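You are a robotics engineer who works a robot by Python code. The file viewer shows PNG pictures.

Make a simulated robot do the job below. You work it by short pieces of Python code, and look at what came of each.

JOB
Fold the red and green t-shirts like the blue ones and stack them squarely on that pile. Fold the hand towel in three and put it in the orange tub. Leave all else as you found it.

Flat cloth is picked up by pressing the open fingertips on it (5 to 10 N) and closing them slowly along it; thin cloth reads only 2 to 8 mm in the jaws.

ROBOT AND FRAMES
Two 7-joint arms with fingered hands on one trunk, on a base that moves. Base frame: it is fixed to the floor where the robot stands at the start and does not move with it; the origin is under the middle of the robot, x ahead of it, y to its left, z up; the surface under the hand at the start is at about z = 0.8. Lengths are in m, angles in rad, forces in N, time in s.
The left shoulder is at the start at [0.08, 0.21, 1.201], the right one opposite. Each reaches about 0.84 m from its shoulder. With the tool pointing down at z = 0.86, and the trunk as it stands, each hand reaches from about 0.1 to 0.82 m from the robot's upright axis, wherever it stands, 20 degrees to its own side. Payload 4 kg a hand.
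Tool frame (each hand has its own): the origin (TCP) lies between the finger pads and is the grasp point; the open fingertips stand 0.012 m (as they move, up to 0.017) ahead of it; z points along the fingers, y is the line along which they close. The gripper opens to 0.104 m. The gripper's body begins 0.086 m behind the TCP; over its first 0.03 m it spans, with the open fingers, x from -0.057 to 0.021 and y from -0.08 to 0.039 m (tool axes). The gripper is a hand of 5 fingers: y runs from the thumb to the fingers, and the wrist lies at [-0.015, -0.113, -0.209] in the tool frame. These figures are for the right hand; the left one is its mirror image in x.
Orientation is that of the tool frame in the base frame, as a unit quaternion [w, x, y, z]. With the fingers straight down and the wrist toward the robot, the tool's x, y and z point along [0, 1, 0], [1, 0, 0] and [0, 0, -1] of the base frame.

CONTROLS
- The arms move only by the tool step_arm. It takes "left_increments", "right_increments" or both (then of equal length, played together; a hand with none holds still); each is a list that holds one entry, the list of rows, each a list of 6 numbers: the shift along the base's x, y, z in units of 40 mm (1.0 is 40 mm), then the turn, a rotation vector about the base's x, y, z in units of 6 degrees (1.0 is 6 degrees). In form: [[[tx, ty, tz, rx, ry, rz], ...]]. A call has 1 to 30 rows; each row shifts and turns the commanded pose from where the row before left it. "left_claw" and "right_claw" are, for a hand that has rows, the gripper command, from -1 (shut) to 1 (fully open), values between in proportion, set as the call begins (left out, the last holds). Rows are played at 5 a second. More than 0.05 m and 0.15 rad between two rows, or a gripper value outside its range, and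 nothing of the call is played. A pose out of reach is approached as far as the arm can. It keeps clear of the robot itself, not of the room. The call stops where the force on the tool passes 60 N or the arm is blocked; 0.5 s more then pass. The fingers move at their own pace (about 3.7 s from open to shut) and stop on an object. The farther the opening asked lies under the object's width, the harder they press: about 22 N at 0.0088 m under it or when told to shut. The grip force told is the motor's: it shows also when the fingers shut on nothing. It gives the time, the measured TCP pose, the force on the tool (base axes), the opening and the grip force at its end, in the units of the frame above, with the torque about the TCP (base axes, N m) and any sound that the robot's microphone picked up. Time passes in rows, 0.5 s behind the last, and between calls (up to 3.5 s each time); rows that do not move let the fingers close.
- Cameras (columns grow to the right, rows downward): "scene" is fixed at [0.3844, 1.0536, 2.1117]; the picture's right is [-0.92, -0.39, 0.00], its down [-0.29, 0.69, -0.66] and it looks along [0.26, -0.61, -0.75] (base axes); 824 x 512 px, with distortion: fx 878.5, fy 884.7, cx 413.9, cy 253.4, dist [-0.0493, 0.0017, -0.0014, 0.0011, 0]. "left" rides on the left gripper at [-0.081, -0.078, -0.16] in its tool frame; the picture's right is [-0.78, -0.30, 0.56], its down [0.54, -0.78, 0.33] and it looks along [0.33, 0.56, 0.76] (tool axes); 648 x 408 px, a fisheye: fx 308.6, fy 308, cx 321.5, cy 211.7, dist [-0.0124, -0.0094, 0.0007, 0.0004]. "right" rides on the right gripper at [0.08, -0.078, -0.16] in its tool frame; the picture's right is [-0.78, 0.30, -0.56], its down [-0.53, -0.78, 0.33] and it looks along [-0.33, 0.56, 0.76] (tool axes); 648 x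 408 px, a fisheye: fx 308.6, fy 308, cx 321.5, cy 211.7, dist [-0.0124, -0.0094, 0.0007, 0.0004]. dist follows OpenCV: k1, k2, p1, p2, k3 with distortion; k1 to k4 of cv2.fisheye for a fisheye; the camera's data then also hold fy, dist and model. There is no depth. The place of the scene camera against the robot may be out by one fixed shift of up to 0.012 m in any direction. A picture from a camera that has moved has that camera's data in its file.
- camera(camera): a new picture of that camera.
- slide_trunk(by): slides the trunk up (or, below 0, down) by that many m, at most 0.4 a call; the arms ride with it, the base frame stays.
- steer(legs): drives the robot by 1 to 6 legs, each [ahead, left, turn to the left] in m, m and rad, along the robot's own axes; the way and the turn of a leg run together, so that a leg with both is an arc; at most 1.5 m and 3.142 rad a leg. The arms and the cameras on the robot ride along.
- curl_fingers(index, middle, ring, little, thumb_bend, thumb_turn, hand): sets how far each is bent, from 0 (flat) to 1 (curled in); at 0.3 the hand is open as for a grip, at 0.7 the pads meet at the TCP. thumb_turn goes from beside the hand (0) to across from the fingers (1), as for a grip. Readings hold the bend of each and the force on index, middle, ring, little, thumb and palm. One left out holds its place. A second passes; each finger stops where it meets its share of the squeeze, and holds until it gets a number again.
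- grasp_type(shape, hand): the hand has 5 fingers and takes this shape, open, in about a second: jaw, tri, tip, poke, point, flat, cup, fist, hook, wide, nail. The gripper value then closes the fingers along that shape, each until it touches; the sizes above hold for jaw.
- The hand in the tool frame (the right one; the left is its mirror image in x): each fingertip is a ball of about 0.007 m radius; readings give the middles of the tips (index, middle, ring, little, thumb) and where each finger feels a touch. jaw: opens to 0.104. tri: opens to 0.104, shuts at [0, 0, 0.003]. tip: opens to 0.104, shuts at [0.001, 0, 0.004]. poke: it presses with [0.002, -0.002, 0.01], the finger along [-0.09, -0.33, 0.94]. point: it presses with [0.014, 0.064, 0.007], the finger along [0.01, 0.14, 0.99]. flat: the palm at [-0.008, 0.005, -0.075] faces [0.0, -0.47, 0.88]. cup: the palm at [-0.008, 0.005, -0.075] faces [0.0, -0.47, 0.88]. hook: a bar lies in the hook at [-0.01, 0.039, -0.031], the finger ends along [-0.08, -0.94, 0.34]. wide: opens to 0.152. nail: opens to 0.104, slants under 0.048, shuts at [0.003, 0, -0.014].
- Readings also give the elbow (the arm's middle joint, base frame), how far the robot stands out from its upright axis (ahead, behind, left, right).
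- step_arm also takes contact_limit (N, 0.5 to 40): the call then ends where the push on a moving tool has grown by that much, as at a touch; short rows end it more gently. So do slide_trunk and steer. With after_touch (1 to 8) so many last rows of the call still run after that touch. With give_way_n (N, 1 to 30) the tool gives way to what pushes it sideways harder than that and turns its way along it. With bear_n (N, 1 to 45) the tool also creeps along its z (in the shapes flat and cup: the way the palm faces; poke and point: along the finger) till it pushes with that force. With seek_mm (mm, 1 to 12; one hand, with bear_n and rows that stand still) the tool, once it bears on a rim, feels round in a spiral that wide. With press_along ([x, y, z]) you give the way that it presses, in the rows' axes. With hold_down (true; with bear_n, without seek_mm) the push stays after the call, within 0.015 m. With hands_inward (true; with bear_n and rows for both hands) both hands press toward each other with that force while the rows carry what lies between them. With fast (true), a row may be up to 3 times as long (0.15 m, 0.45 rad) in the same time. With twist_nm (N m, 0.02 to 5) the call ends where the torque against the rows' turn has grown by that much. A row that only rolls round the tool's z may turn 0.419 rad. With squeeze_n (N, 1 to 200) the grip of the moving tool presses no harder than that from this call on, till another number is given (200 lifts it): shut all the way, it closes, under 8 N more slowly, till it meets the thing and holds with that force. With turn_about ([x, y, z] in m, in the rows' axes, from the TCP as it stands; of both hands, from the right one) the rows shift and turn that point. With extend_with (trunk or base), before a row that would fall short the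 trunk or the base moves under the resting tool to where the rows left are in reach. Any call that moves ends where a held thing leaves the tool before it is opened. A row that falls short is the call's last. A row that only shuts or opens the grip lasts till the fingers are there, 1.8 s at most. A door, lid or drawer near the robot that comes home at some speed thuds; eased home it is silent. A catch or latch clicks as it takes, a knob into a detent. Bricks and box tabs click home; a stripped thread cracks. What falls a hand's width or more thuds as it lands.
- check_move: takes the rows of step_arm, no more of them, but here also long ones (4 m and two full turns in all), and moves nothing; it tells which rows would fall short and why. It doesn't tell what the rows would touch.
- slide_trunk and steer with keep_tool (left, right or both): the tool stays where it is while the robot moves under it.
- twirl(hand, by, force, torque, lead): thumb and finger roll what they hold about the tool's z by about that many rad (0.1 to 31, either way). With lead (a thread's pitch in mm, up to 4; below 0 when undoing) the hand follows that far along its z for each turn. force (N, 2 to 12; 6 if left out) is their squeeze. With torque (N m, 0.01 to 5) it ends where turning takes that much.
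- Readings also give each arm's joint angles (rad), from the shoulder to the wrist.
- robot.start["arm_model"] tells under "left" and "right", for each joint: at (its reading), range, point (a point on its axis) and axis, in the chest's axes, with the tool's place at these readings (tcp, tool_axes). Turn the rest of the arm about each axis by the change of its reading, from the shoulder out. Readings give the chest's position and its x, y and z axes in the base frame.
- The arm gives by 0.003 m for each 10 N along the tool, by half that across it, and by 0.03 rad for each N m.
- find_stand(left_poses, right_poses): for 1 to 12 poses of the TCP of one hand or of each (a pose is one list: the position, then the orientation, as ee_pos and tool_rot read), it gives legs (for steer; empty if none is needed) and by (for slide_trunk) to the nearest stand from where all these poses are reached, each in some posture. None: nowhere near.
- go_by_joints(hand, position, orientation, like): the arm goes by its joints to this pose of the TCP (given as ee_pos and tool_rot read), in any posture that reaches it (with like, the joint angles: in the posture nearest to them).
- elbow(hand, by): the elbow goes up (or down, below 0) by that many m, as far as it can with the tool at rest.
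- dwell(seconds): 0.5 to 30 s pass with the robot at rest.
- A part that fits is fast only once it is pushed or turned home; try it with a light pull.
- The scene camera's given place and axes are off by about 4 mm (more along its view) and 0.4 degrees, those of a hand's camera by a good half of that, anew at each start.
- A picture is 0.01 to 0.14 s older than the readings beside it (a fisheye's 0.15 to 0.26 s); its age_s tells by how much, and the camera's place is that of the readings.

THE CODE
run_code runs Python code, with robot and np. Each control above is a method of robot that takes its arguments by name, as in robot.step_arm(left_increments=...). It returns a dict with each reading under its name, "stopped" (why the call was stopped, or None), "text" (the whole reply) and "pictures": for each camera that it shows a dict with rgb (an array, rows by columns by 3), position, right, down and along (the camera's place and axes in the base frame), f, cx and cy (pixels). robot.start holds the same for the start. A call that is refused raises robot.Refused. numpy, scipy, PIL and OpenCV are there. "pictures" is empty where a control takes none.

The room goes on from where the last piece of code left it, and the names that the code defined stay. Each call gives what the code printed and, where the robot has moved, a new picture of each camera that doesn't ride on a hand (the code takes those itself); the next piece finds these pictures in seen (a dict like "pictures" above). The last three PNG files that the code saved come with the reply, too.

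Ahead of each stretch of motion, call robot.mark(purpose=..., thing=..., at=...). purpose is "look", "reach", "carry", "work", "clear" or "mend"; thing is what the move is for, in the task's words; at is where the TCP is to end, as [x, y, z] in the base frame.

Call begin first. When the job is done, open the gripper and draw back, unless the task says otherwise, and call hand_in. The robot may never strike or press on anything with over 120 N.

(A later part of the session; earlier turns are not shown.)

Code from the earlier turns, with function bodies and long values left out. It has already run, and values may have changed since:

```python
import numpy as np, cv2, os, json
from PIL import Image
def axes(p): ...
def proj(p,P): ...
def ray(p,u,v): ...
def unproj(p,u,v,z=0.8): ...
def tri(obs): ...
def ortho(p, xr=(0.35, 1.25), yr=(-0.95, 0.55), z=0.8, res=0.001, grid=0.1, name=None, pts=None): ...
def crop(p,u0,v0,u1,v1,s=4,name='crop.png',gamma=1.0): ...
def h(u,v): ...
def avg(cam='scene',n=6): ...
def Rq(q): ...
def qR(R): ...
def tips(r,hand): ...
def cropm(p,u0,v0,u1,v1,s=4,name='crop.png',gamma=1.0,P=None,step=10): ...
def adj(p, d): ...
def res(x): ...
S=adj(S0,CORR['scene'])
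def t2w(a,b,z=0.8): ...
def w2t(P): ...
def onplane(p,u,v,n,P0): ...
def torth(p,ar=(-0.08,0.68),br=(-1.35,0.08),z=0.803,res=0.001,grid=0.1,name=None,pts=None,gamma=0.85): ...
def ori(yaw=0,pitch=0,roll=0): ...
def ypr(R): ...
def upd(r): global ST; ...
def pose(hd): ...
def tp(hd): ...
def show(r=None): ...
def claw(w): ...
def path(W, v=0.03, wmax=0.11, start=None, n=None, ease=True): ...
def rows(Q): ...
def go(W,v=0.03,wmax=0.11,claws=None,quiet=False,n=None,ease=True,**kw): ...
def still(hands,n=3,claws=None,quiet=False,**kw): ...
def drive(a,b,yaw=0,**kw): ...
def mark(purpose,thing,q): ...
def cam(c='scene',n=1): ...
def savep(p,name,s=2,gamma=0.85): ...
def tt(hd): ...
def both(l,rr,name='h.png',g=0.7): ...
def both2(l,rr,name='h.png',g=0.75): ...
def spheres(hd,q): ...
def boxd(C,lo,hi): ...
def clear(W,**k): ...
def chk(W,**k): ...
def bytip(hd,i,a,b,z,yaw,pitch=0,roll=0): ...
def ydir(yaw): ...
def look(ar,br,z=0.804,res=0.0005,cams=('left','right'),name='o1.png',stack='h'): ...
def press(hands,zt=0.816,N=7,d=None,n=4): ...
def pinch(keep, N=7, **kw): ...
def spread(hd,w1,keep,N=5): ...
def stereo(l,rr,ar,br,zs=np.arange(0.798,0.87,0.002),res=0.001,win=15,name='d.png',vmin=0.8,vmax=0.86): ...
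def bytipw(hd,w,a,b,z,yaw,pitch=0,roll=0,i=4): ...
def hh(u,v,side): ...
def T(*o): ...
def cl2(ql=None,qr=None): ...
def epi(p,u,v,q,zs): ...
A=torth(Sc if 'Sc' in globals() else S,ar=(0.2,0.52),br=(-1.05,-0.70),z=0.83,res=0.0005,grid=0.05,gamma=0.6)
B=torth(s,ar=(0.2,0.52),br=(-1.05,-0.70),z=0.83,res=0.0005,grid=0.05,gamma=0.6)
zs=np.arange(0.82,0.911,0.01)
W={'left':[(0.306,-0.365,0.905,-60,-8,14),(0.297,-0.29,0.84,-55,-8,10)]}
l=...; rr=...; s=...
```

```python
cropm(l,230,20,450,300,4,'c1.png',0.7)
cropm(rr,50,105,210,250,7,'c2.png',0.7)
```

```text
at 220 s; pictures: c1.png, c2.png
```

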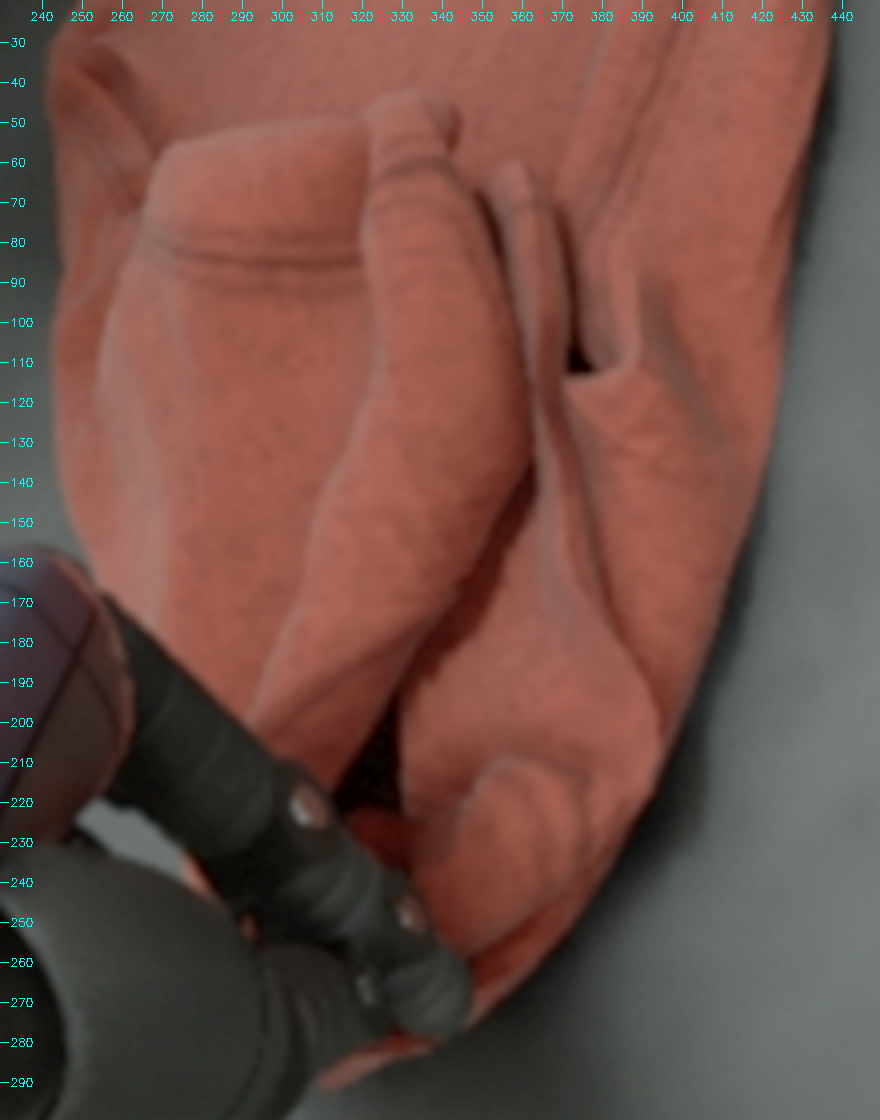

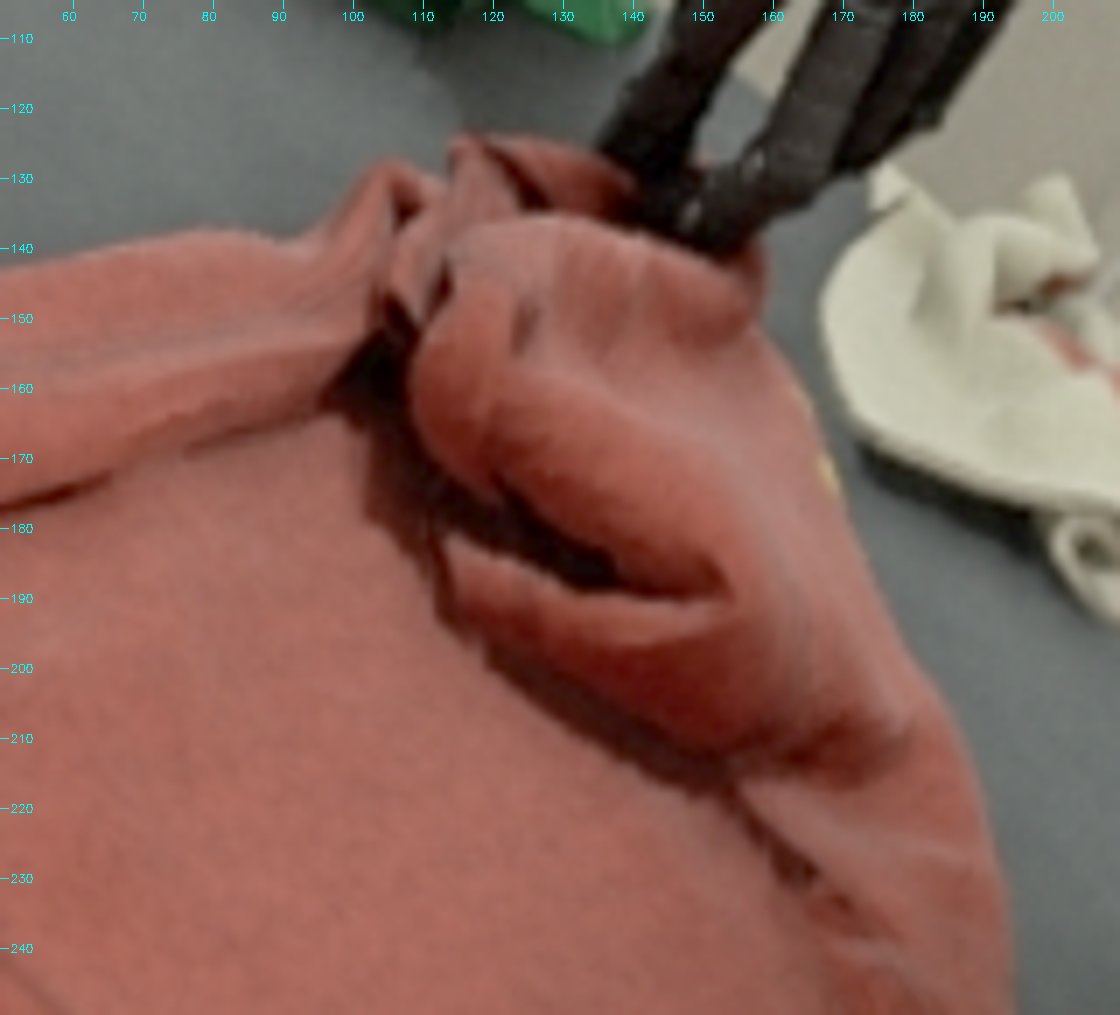

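```python
zs=np.arange(0.81,0.871,0.01)
for uv in [(333,44),(333,61),(338,100),(338,140),(322,100),(359,110),(358,63),(366,110)]:
    print(uv); print(epi(l,*uv,rr,zs))
print(w2t(l['position']),w2t(rr['position']))
torth(s,ar=(0.1,0.55),br=(-0.7,-0.2),z=0.81,res=0.0005,grid=0.05,gamma=0.7,name='o1.png');
```

```text
(333, 44)
[[  0.327  -0.484   0.81  114.    195.   ]
 [  0.318  -0.474   0.82  115.    181.   ]
 [  0.31   -0.464   0.83  116.    168.   ]
 [  0.302  -0.454   0.84  117.    155.   ]
 [  0.294  -0.444   0.85  119.    143.   ]
 [  0.285  -0.434   0.86  121.    131.   ]
 [  0.277  -0.424   0.87  122.    119.   ]]
(333, 61)
[[  0.326  -0.463   0.81  118.    187.   ]
 [  0.317  -0.454   0.82  119.    175.   ]
 [  0.309  -0.445   0.83  120.    163.   ]
 [  0.301  -0.437   0.84  121.    151.   ]
 [  0.293  -0.428   0.85  122.    139.   ]
 [  0.285  -0.419   0.86  123.    128.   ]
 [  0.276  -0.41    0.87  125.    117.   ]]
(338, 100)
[[  0.318  -0.42    0.81  122.    172.   ]
 [  0.31   -0.414   0.82  123.    162.   ]
 [  0.302  -0.407   0.83  124.    151.   ]
 [  0.295  -0.401   0.84  125.    141.   ]
 [  0.287  -0.394   0.85  126.    131.   ]
 [  0.279  -0.388   0.86  127.    121.   ]
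 [  0.271  -0.381   0.87  128.    112.   ]]
(338, 140)
[[  0.316  -0.384   0.81  128.    163.   ]
 [  0.308  -0.38    0.82  128.    154.   ]
 [  0.301  -0.375   0.83  129.    145.   ]
 [  0.293  -0.371   0.84  129.    136.   ]
 [  0.285  -0.366   0.85  130.    127.   ]
 [  0.278  -0.362   0.86  131.    118.   ]
 [  0.27   -0.357   0.87  132.    109.   ]]
(322, 100)
[[  0.335  -0.425   0.81  131.    181.   ]
 [  0.327  -0.418   0.82  131.    170.   ]
 [  0.318  -0.412   0.83  131.    159.   ]
 [  0.309  -0.405   0.84  132.    148.   ]
 [  0.3    -0.398   0.85  132.    137.   ]
 [  0.292  -0.391   0.86  133.    127.   ]
 [  0.283  -0.385   0.87  133.    117.   ]]
(359, 110)
[[  0.297  -0.406   0.81  114.    160.   ]
 [  0.29   -0.4     0.82  115.    151.   ]
 [  0.284  -0.395   0.83  117.    141.   ]
 [  0.277  -0.389   0.84  118.    132.   ]
 [  0.271  -0.383   0.85  120.    123.   ]
 [  0.264  -0.378   0.86  121.    114.   ]
 [  0.257  -0.372   0.87  123.    105.   ]]
(358, 63)
[[  0.299  -0.451   0.81  105.    172.   ]
 [  0.292  -0.443   0.82  106.    161.   ]
 [  0.285  -0.435   0.83  108.    150.   ]
 [  0.279  -0.427   0.84  110.    139.   ]
 [  0.272  -0.418   0.85  113.    128.   ]
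 [  0.265  -0.41    0.86  115.    118.   ]
 [  0.258  -0.402   0.87  117.    108.   ]]
(366, 110)
[[  0.291  -0.405   0.81  111.    157.   ]
 [  0.284  -0.399   0.82  112.    148.   ]
 [  0.278  -0.393   0.83  114.    139.   ]
 [  0.272  -0.388   0.84  116.    130.   ]
 [  0.266  -0.382   0.85  117.    121.   ]
 [  0.259  -0.376   0.86  119.    112.   ]
 [  0.253  -0.371   0.87  121.    103.   ]]
[ 0.17626562 -0.30240182  0.99201331] [ 0.33607811 -0.81649826  0.99626683]
at 220 s; pictures: o1.png
```

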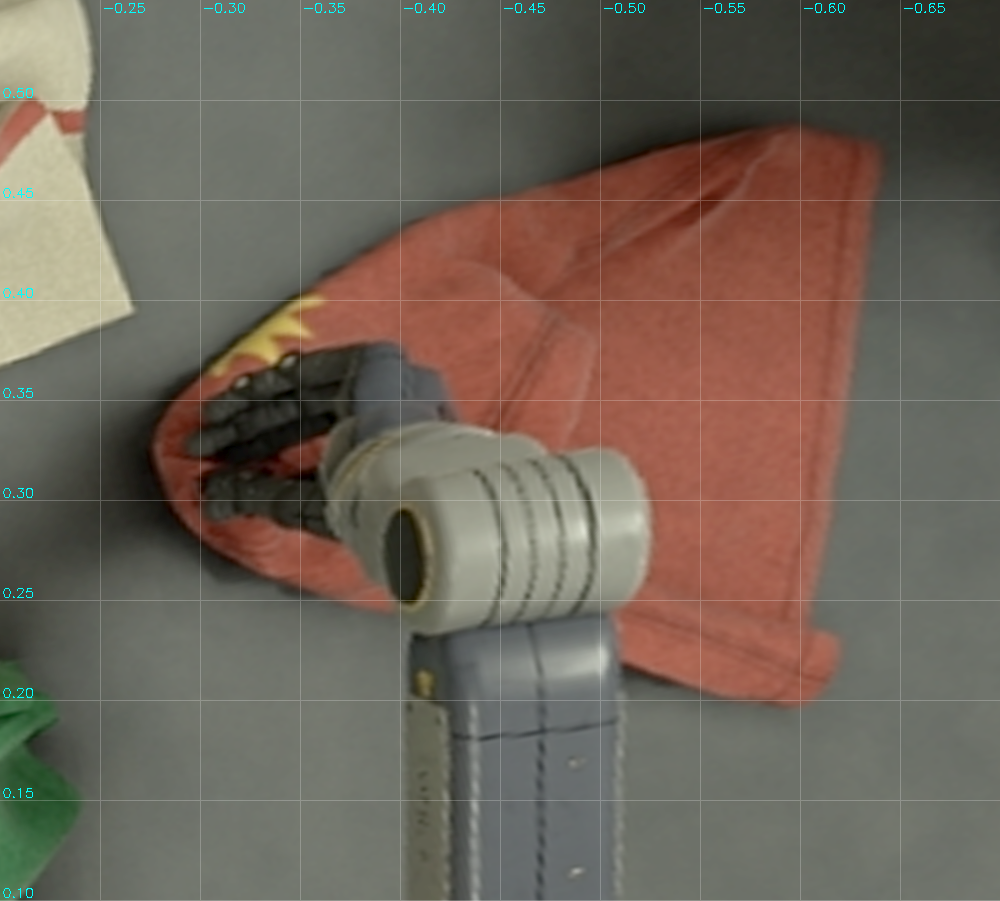

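```python
ql=tuple(tp('left'))
W={'right':[(0.385,-0.56,0.93,55,22,0),(0.302,-0.436,0.872,20,0,8)]}
print([cl2(ql,q) for q in W['right']])
if chk(W):
    mark('mend','red t-shirt',W['right'][-1])
    go(W,claws={'right':claw(0.04)})
    l=cam('left',2); rr=cam('right',2); both2(l,rr); print(tt('right').round(3))
    look((0.2,0.42),(-0.55,-0.28),z=0.84,res=0.0003)
```

```text
[array([0.208, 0.237, 0.024, 0.157, 0.202, 3.   , 5.   ]), array([0.208, 0.237, 0.103, 0.223, 0.061, 4.   , 4.   ])]
clear {'right': {'shelf': np.float64(-0.017), 'wall': np.float64(0.096), 'table': np.float64(0.054)}}
14 rows: every row is in reach
stopped: None t 223.6
left [ 0.2967 -0.2898  0.8396] [-55.3  -8.1  10.2] F [-0.1, -0.3, 0.3] open 0.0 grip 21.8 ff [0.0, 0.0, 0.0, 0.0, 0.0, 0.1] elb [-0.06 -0.28  0.98]
right [ 0.3022 -0.4367  0.872 ] [20.  0.  8.] F [0.2, 0.2, 0.2] open 0.0403 grip 0.1 ff [0.0, 0.0, 0.0, 0.1, 0.0, 0.0] elb [ 0.09 -0.79  1.02]
base [-0.209 -0.68 ] 0.2 chest z 1.2004
[[ 0.325 -0.421  0.869]
 [ 0.332 -0.438  0.867]
 [ 0.338 -0.452  0.868]
 [ 0.346 -0.468  0.879]
 [ 0.277 -0.446  0.869]]
at 224 s; pictures: scene, h.png, o1.png
```

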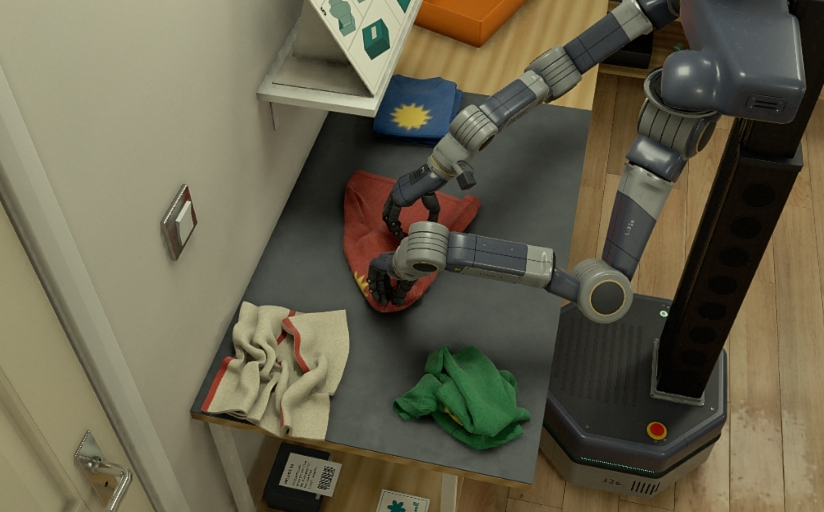

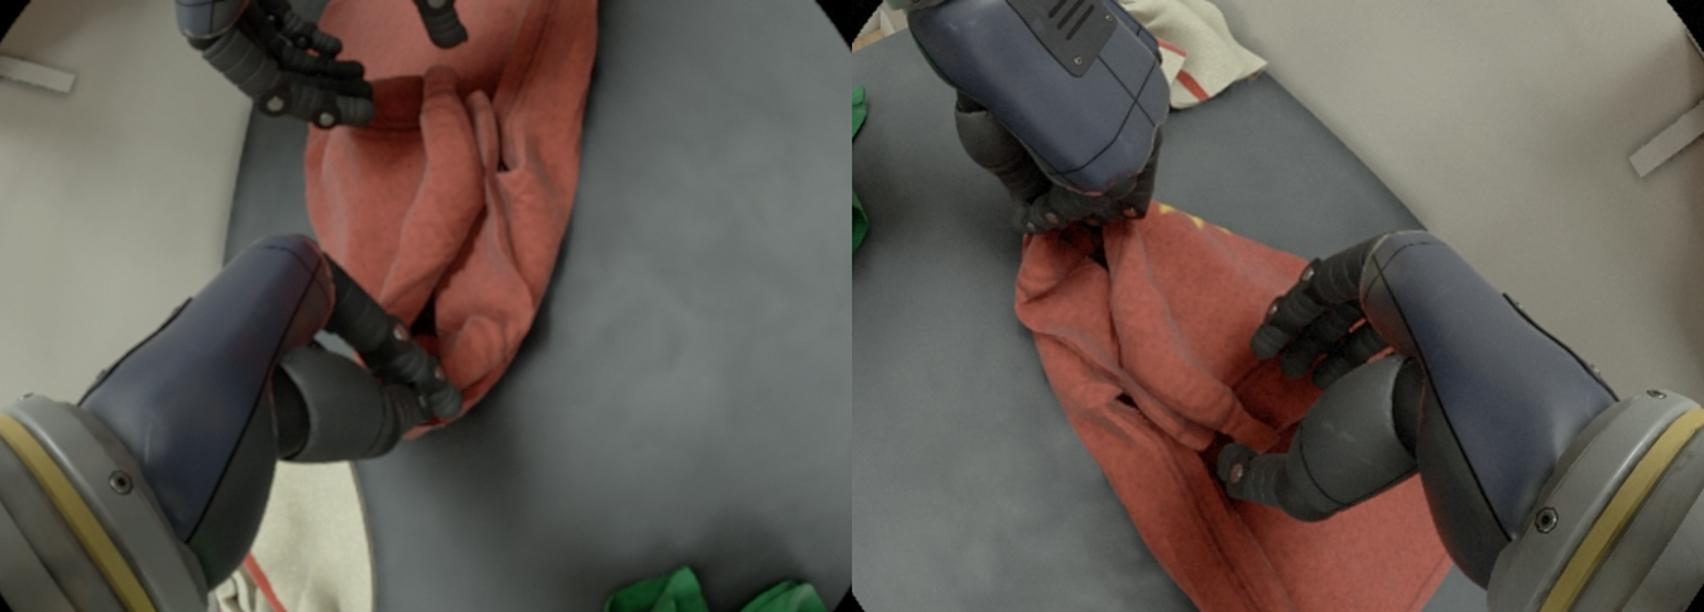

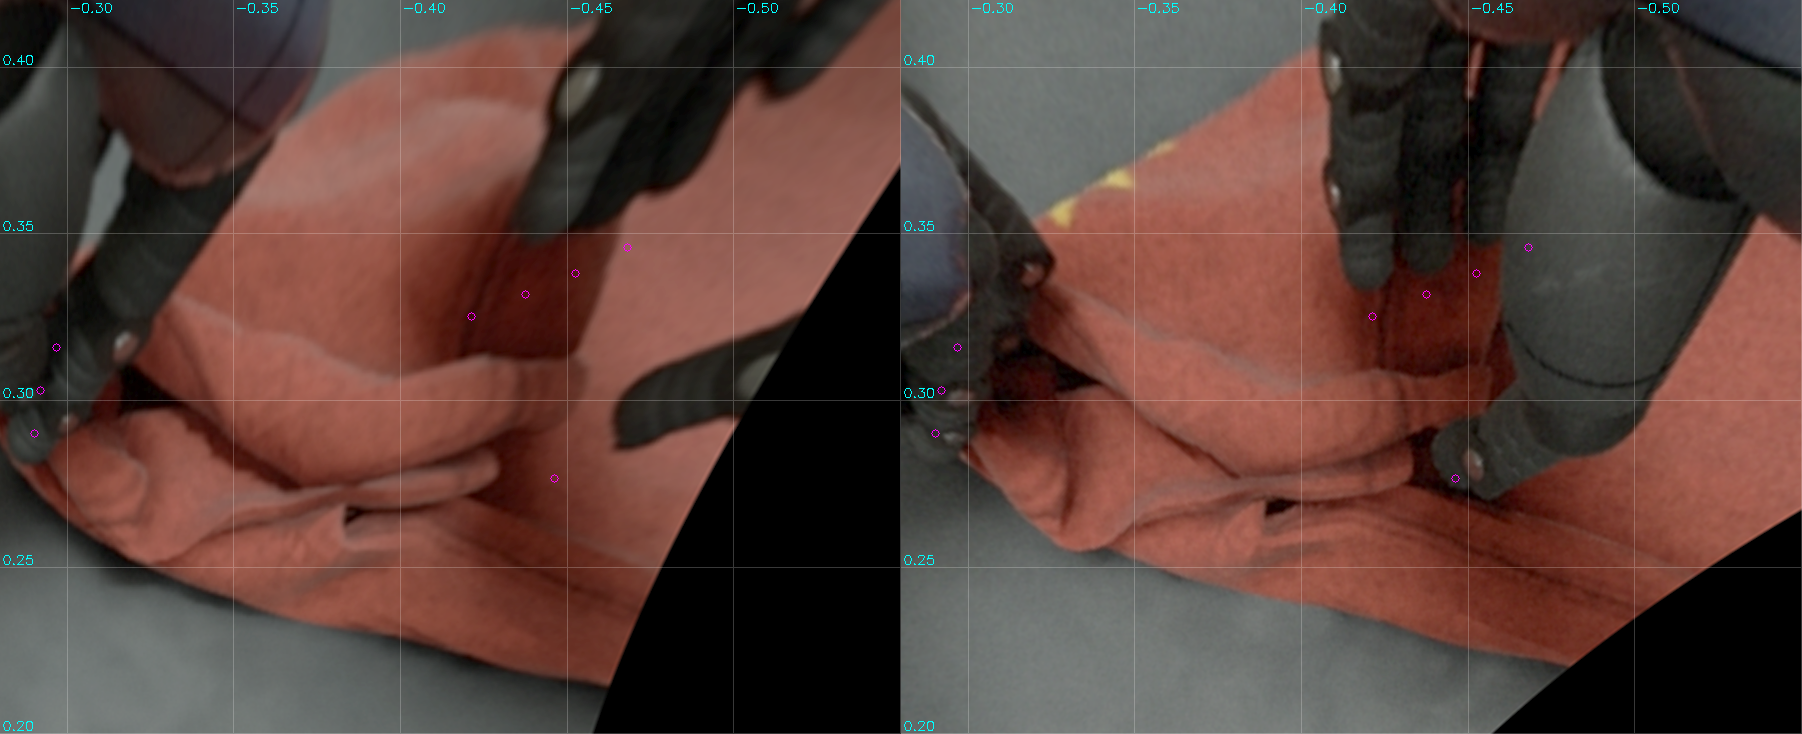

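```python
def chk(W,lim=0.0,**k):
    o=clear(W,**k); P=path(W,**k)
    n=len(next(iter(P.values())))-1
    if n>30:
        idx=np.linspace(0,n,31).round().astype(int); P={hd:Q[idx] for hd,Q in P.items()}
    r=robot.check_move(**{hd+'_increments':[rows(Q)] for hd,Q in P.items()})
    txt='\n'.join(x for x in r['text'].split('\n') if 'fingertips at the last' not in x); print(n,'rows:',txt)
    ok=all(o[h]['shelf']>=lim and o[h]['wall']>=lim for h in P) and o.get('hands',1)>=lim
    return 'every row is in reach' in r['text'] and ok
s2=cam('scene',2)
d=np.abs(s2['rgb'][:115,255:410].astype(float)-s['rgb'][:115,255:410]); print('shelf diff',d.mean(),np.percentile(d,99.9))
W={'right':[(0.305,-0.433,0.823,20,0,6)]}
mark('mend','red t-shirt',W['right'][-1])
go(W,v=0.02)
y=ydir(20)*-0.014
go({'right':[(0.305+y[0],-0.433+y[1],0.822,20,0,6)]},n=7,ease=False,claws={'right':-1},quiet=True)
r=still(['right'],2)
l=cam('left',2); rr=cam('right',2); both2(l,rr)
```

```text
shelf diff 1.8216175783076203 88.0
stopped: None t 224.7
left [ 0.2965 -0.29    0.8397] [-55.3  -8.1  10.2] F [-0.2, -0.1, 0.1] open 0.0 grip 21.9 ff [0.0, 0.1, 0.0, 0.1, 0.1, 0.0] elb [-0.06 -0.28  0.98]
right [ 0.3047 -0.4336  0.8236] [19.9  0.2  6.2] F [0.1, 0.5, 1.2] open 0.0403 grip 0.0 ff [0.0, 0.0, 0.0, 0.1, 0.0, 0.1] elb [ 0.08 -0.78  1.02]
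base [-0.209 -0.68 ] 0.2 chest z 1.2007
stopped: None t 227.6
left [ 0.2965 -0.2899  0.8396] [-55.3  -8.1  10.2] F [-0.2, -0.6, 0.1] open 0.0 grip 21.9 ff [0.0, 0.1, 0.1, 0.0, 0.0, 0.1] elb [-0.06 -0.28  0.98]
right [ 0.2919 -0.4373  0.8223] [20.1  0.1  5.8] F [0.4, 0.2, 2.1] open 0.0 grip 21.9 ff [0.0, 0.0, 0.1, 0.1, 0.0, 0.0] elb [ 0.08 -0.79  1.01]
base [-0.209 -0.68 ] 0.2 chest z 1.2006
at 228 s; pictures: scene, h.png
```

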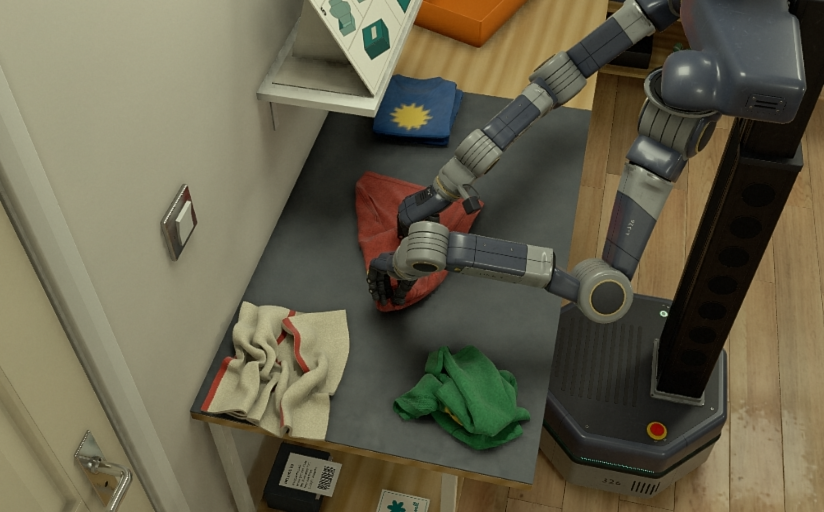

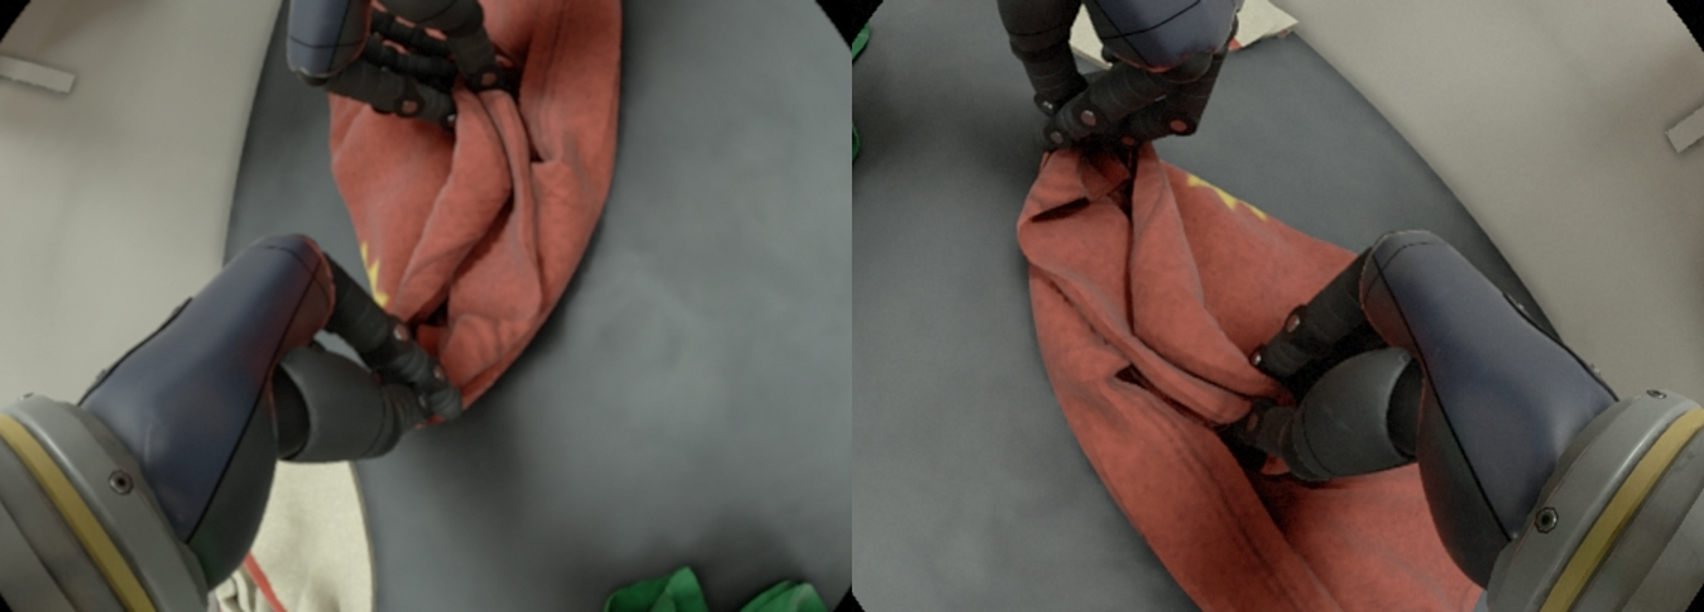

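```python
W={'left':[(0.29,-0.295,0.89,-58,-6,6),(0.26,-0.33,1.02,-62,0,0)],
   'right':[(0.288,-0.46,0.89,18,0,5),(0.26,-0.53,1.02,12,0,3)]}
if chk(W):
    mark('mend','red t-shirt',W['right'][-1])
    go(W,v=0.03)
    l=cam('left',2); rr=cam('right',2); s=cam('scene',2); both2(l,rr); cropm(s,300,120,540,350,5,'c3.png',0.8)
```

```text
clear {'left': {'shelf': np.float64(0.121), 'wall': np.float64(0.237), 'table': np.float64(0.026)}, 'right': {'shelf': np.float64(0.051), 'wall': np.float64(0.234), 'table': np.float64(0.005)}, 'hands': np.float64(0.042)}
9 rows: every row is in reach
stopped: None t 230.1
left [ 0.2601 -0.3299  1.0201] [-61.8   0.   -0.3] F [0.8, -0.8, -0.1] open 0.0 grip 22.2 ff [0.1, 0.1, 0.0, 0.0, 0.2, 0.0] elb [-0.03 -0.23  1.06]
right [ 0.2602 -0.5306  1.0199] [12.2 -0.4  2.8] F [-0.2, 2.1, -0.4] open 0.0 grip 22.2 ff [0.0, 0.1, 0.1, 0.0, 0.0, 0.0] elb [ 0.12 -0.82  1.05]
base [-0.209 -0.68 ] 0.2 chest z 1.1997
at 231 s; pictures: scene, h.png, c3.png
```

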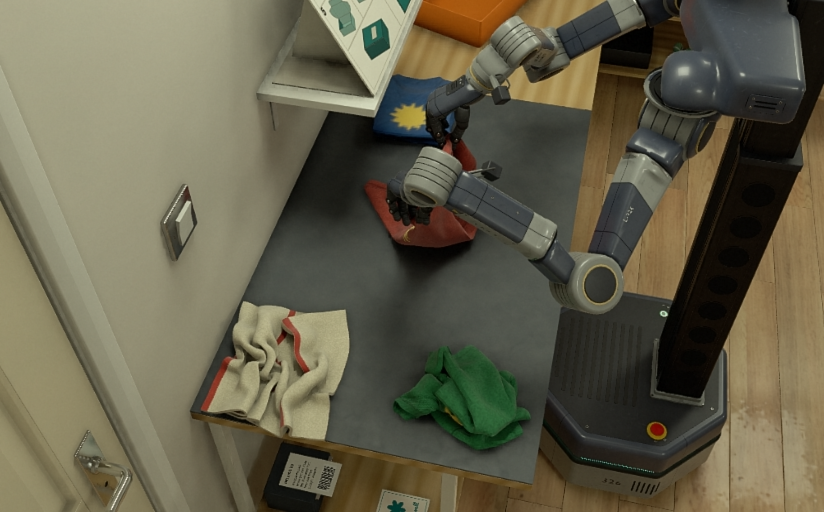

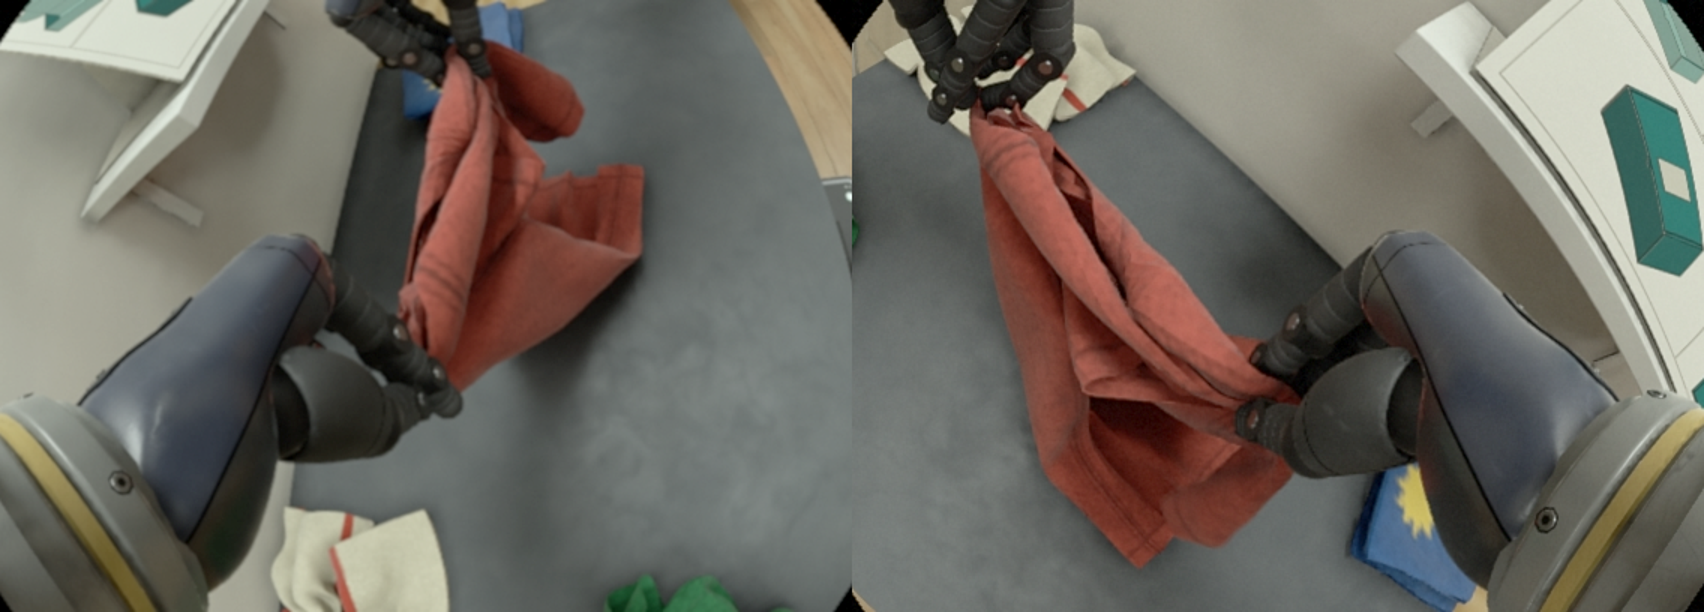

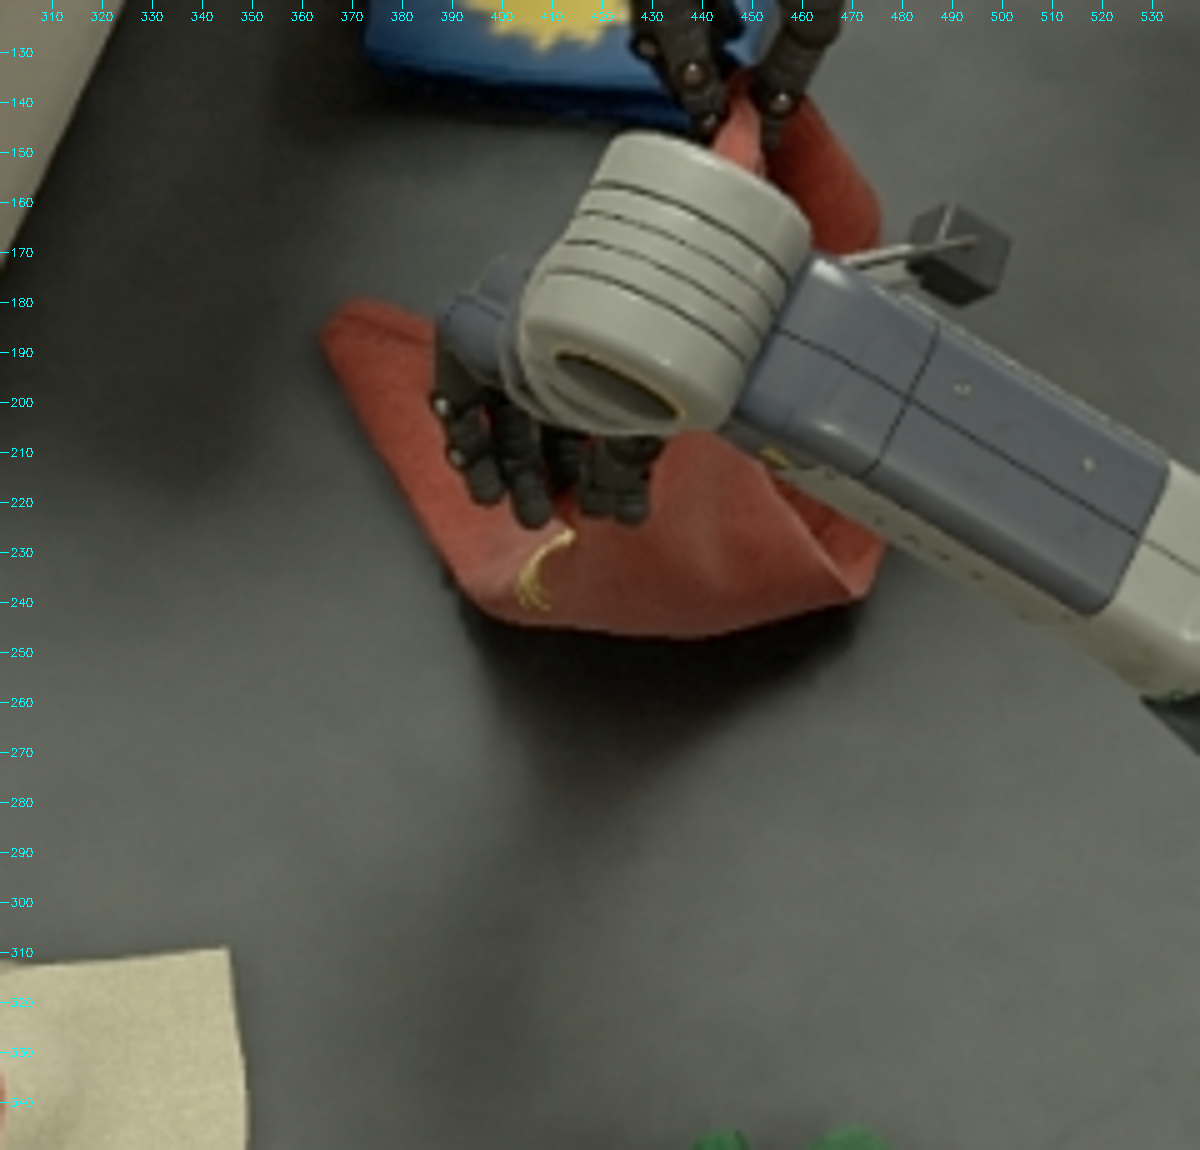

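```python
W={'left':[(0.235,-0.40,1.12,-60,4,0),(0.215,-0.49,1.21,-58,8,0)],
   'right':[(0.235,-0.597,1.12,12,6,3),(0.215,-0.685,1.21,12,12,3)]}
if chk(W):
    mark('mend','red t-shirt',W['right'][-1])
    go(W,v=0.03)
    l=cam('left',2); rr=cam('right',2); s=cam('scene',2); both2(l,rr)
```

```text
clear {'left': {'shelf': np.float64(0.094), 'wall': np.float64(0.27), 'table': np.float64(0.205)}, 'right': {'shelf': np.float64(0.051), 'wall': np.float64(0.267), 'table': np.float64(0.204)}, 'hands': np.float64(0.119)}
10 rows: every row is in reach
stopped: None t 234.0
left [ 0.2159 -0.4896  1.2102] [-58.2   8.1   0.2] F [0.9, -0.7, -1.3] open 0.0 grip 21.8 ff [0.0, 0.0, 0.0, 0.0, 0.0, 0.1] elb [ 0.02 -0.21  1.18]
right [ 0.2149 -0.6841  1.2093] [12.  11.9  3.2] F [-0.7, 0.8, -1.0] open 0.0 grip 22.3 ff [0.0, 0.0, 0.1, 0.1, 0.1, 0.0] elb [ 0.16 -0.97  1.22]
base [-0.209 -0.68 ] 0.2 chest z 1.1997
at 236 s; pictures: scene, h.png
```

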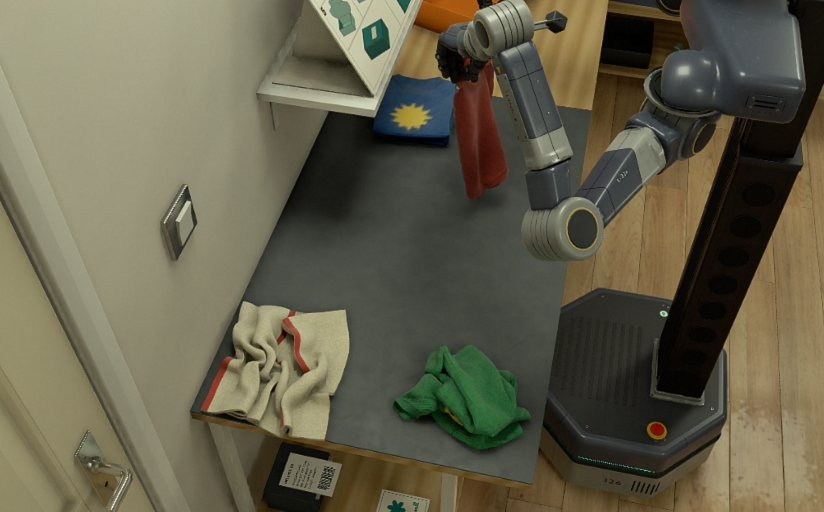

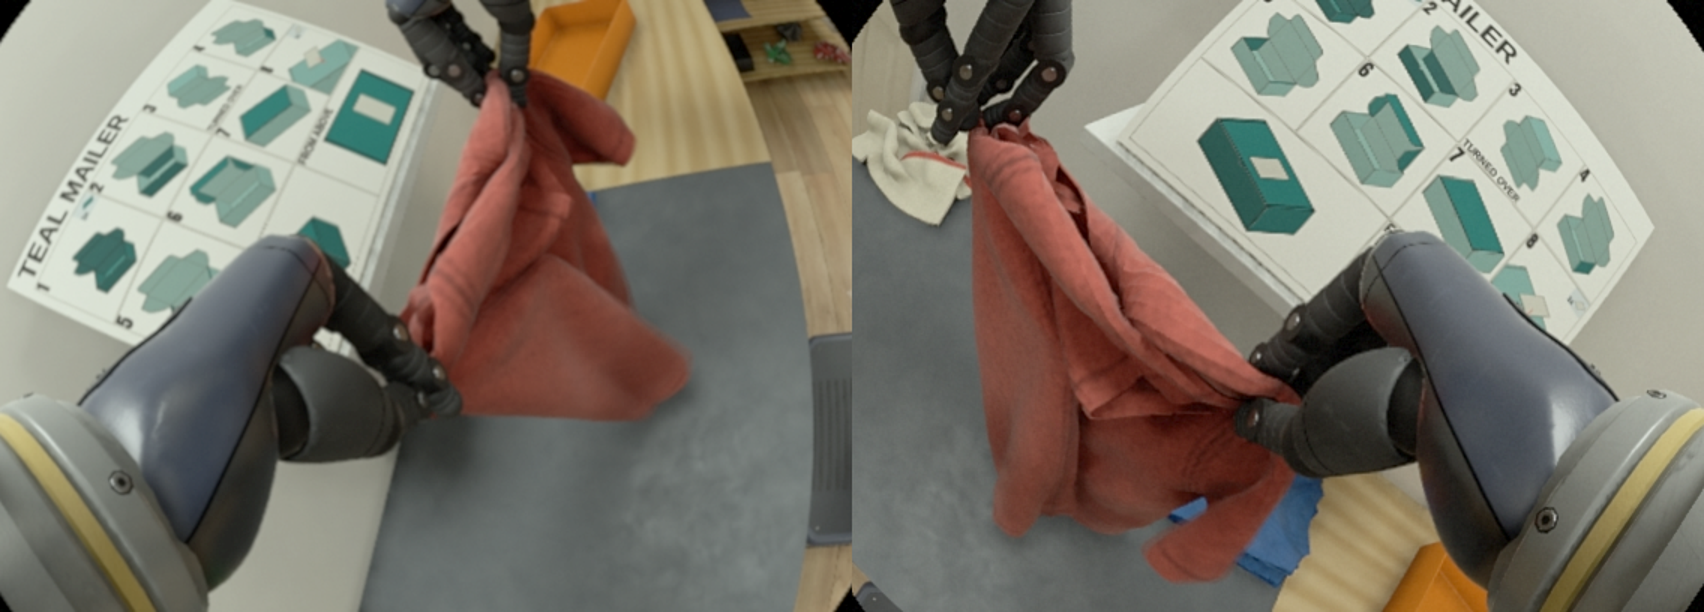

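```python
mark('mend','red t-shirt',(-0.04,-0.56,1.21))
drive(-0.465,-0.56,0)
ql,qr=tp('left'),tp('right')
W={'left':[(ql[0]+0.012,ql[1],1.03,-56,4,0)],'right':[(qr[0]+0.012,qr[1],1.03,12,10,3)]}
if chk(W):
    go(W,v=0.035)
    l=cam('left',2); rr=cam('right',2); s=cam('scene',2); both2(l,rr)
```

```text
stopped: None t 238.3
left [-0.0392 -0.3708  1.2104] [-58.3   8.1   0.3] F [-0.7, -0.5, -0.3] open 0.0 grip 21.4 ff [0.0, 0.0, 0.0, 0.0, 0.1, 0.1] elb [-0.23 -0.09  1.18]
right [-0.04   -0.5654  1.2098] [11.8 11.9  3.2] F [0.9, 0.3, -0.3] open 0.0 grip 22.1 ff [0.0, 0.0, 0.0, 0.1, 0.0, 0.1] elb [-0.09 -0.85  1.22]
base [-0.464 -0.562] 0.2 chest z 1.1997
clear {'left': {'shelf': np.float64(0.354), 'wall': np.float64(0.559), 'table': np.float64(0.216)}, 'right': {'shelf': np.float64(0.344), 'wall': np.float64(0.564), 'table': np.float64(0.216)}, 'hands': np.float64(0.116)}
7 rows: every row is in reach
stopped: None t 240.4
left [-0.027  -0.3712  1.0298] [-56.    4.2   0. ] F [-0.3, -0.6, -0.3] open 0.0 grip 22.1 ff [0.0, 0.0, 0.0, 0.0, 0.1, 0.0] elb [-0.28 -0.11  1.06]
right [-0.0285 -0.5661  1.0297] [12.  10.4  2.9] F [-0.9, 1.5, -0.3] open 0.0 grip 21.7 ff [0.0, 0.1, 0.0, 0.1, 0.1, 0.0] elb [-0.12 -0.91  1.16]
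base [-0.464 -0.562] 0.2 chest z 1.1988
at 242 s; pictures: scene, h.png
```

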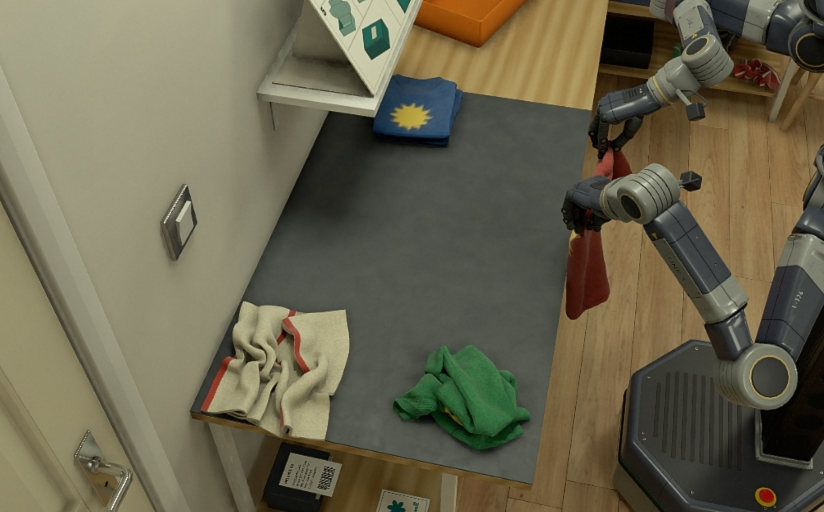

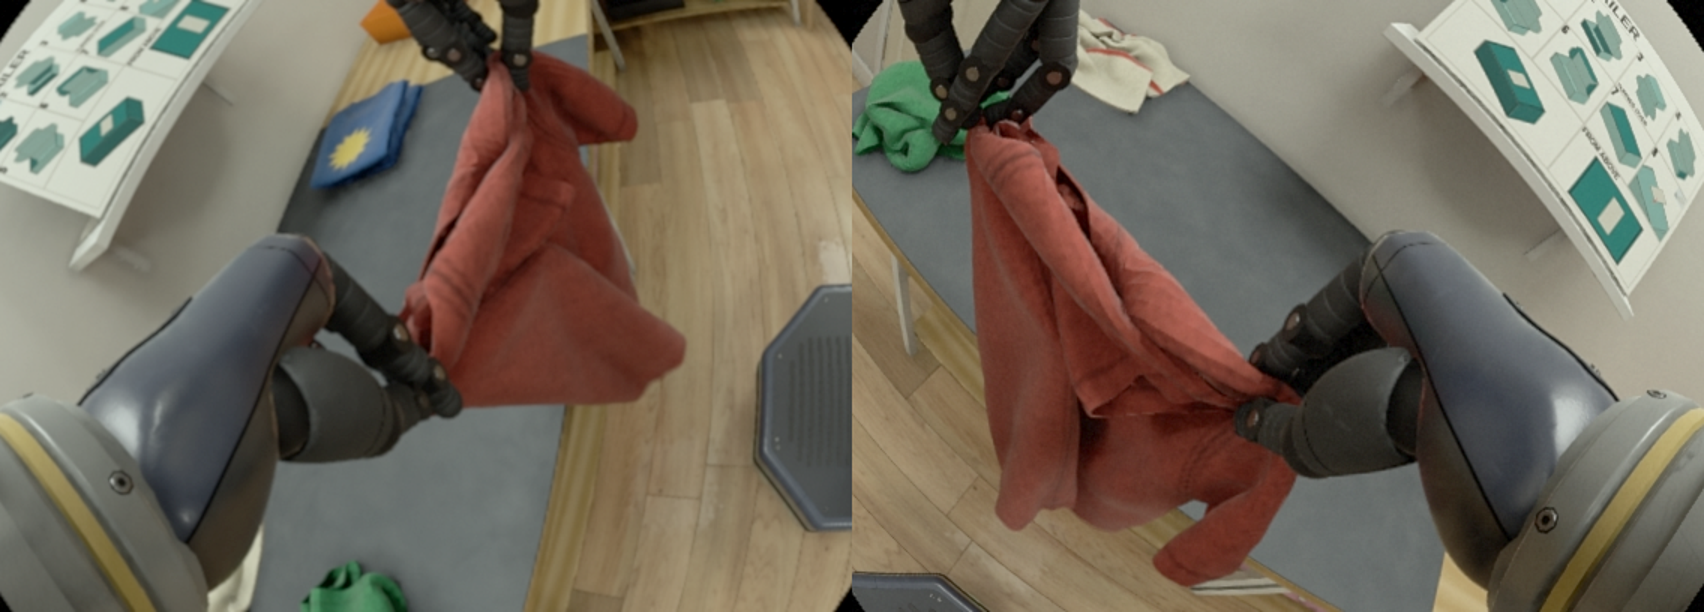

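```python
mark('mend','red t-shirt',(0.40,-0.566,0.83))
drive(-0.255,-0.56,0)
ql,qr=tp('left'),tp('right')
W={'left':[(0.30,-0.371,0.93,-50,12,8),(0.40,-0.371,0.828,-42,22,14)],'right':[(0.30,-0.565,0.93,10,24,3),(0.40,-0.565,0.828,8,36,3)]}
if chk(W):
    go(W,v=0.03)
    l=cam('left',2); rr=cam('right',2); s=cam('scene',2); both2(l,rr); cropm(s,300,120,600,350,5,'c3.png',0.8)
```

```text
stopped: None t 244.2
left [ 0.1799 -0.37    1.0295] [-56.2   4.1  -0.2] F [0.3, -1.4, -0.1] open 0.0 grip 22.0 ff [0.0, 0.0, 0.0, 0.1, 0.0, 0.1] elb [-0.08 -0.1   1.06]
right [ 0.1784 -0.5642  1.0291] [11.8  9.9  2.8] F [-1.5, 1.6, -1.4] open 0.0 grip 22.4 ff [0.0, 0.0, 0.0, 0.0, 0.1, 0.0] elb [ 0.09 -0.91  1.16]
base [-0.261 -0.556] -0.0 chest z 1.1987
clear {'left': {'shelf': np.float64(0.116), 'wall': np.float64(0.155), 'table': np.float64(0.02)}, 'right': {'shelf': np.float64(0.087), 'wall': np.float64(0.164), 'table': np.float64(0.016)}, 'hands': np.float64(0.083)}
12 rows: every row is in reach
stopped: None t 247.6
left [ 0.3994 -0.3706  0.8275] [-42.   22.   14.2] F [-0.2, -1.4, -0.2] open 0.0 grip 21.9 ff [0.1, 0.1, 0.1, 0.0, 0.1, 0.1] elb [-0.05 -0.2   0.97]
right [ 0.3995 -0.5643  0.8281] [ 8.  36.1  2.9] F [-1.0, 1.9, -1.0] open 0.0 grip 22.0 ff [0.0, 0.0, 0.0, 0.0, 0.1, 0.0] elb [ 0.05 -0.87  1.03]
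base [-0.261 -0.556] -0.0 chest z 1.1985
at 248 s; pictures: scene, h.png, c3.png
```

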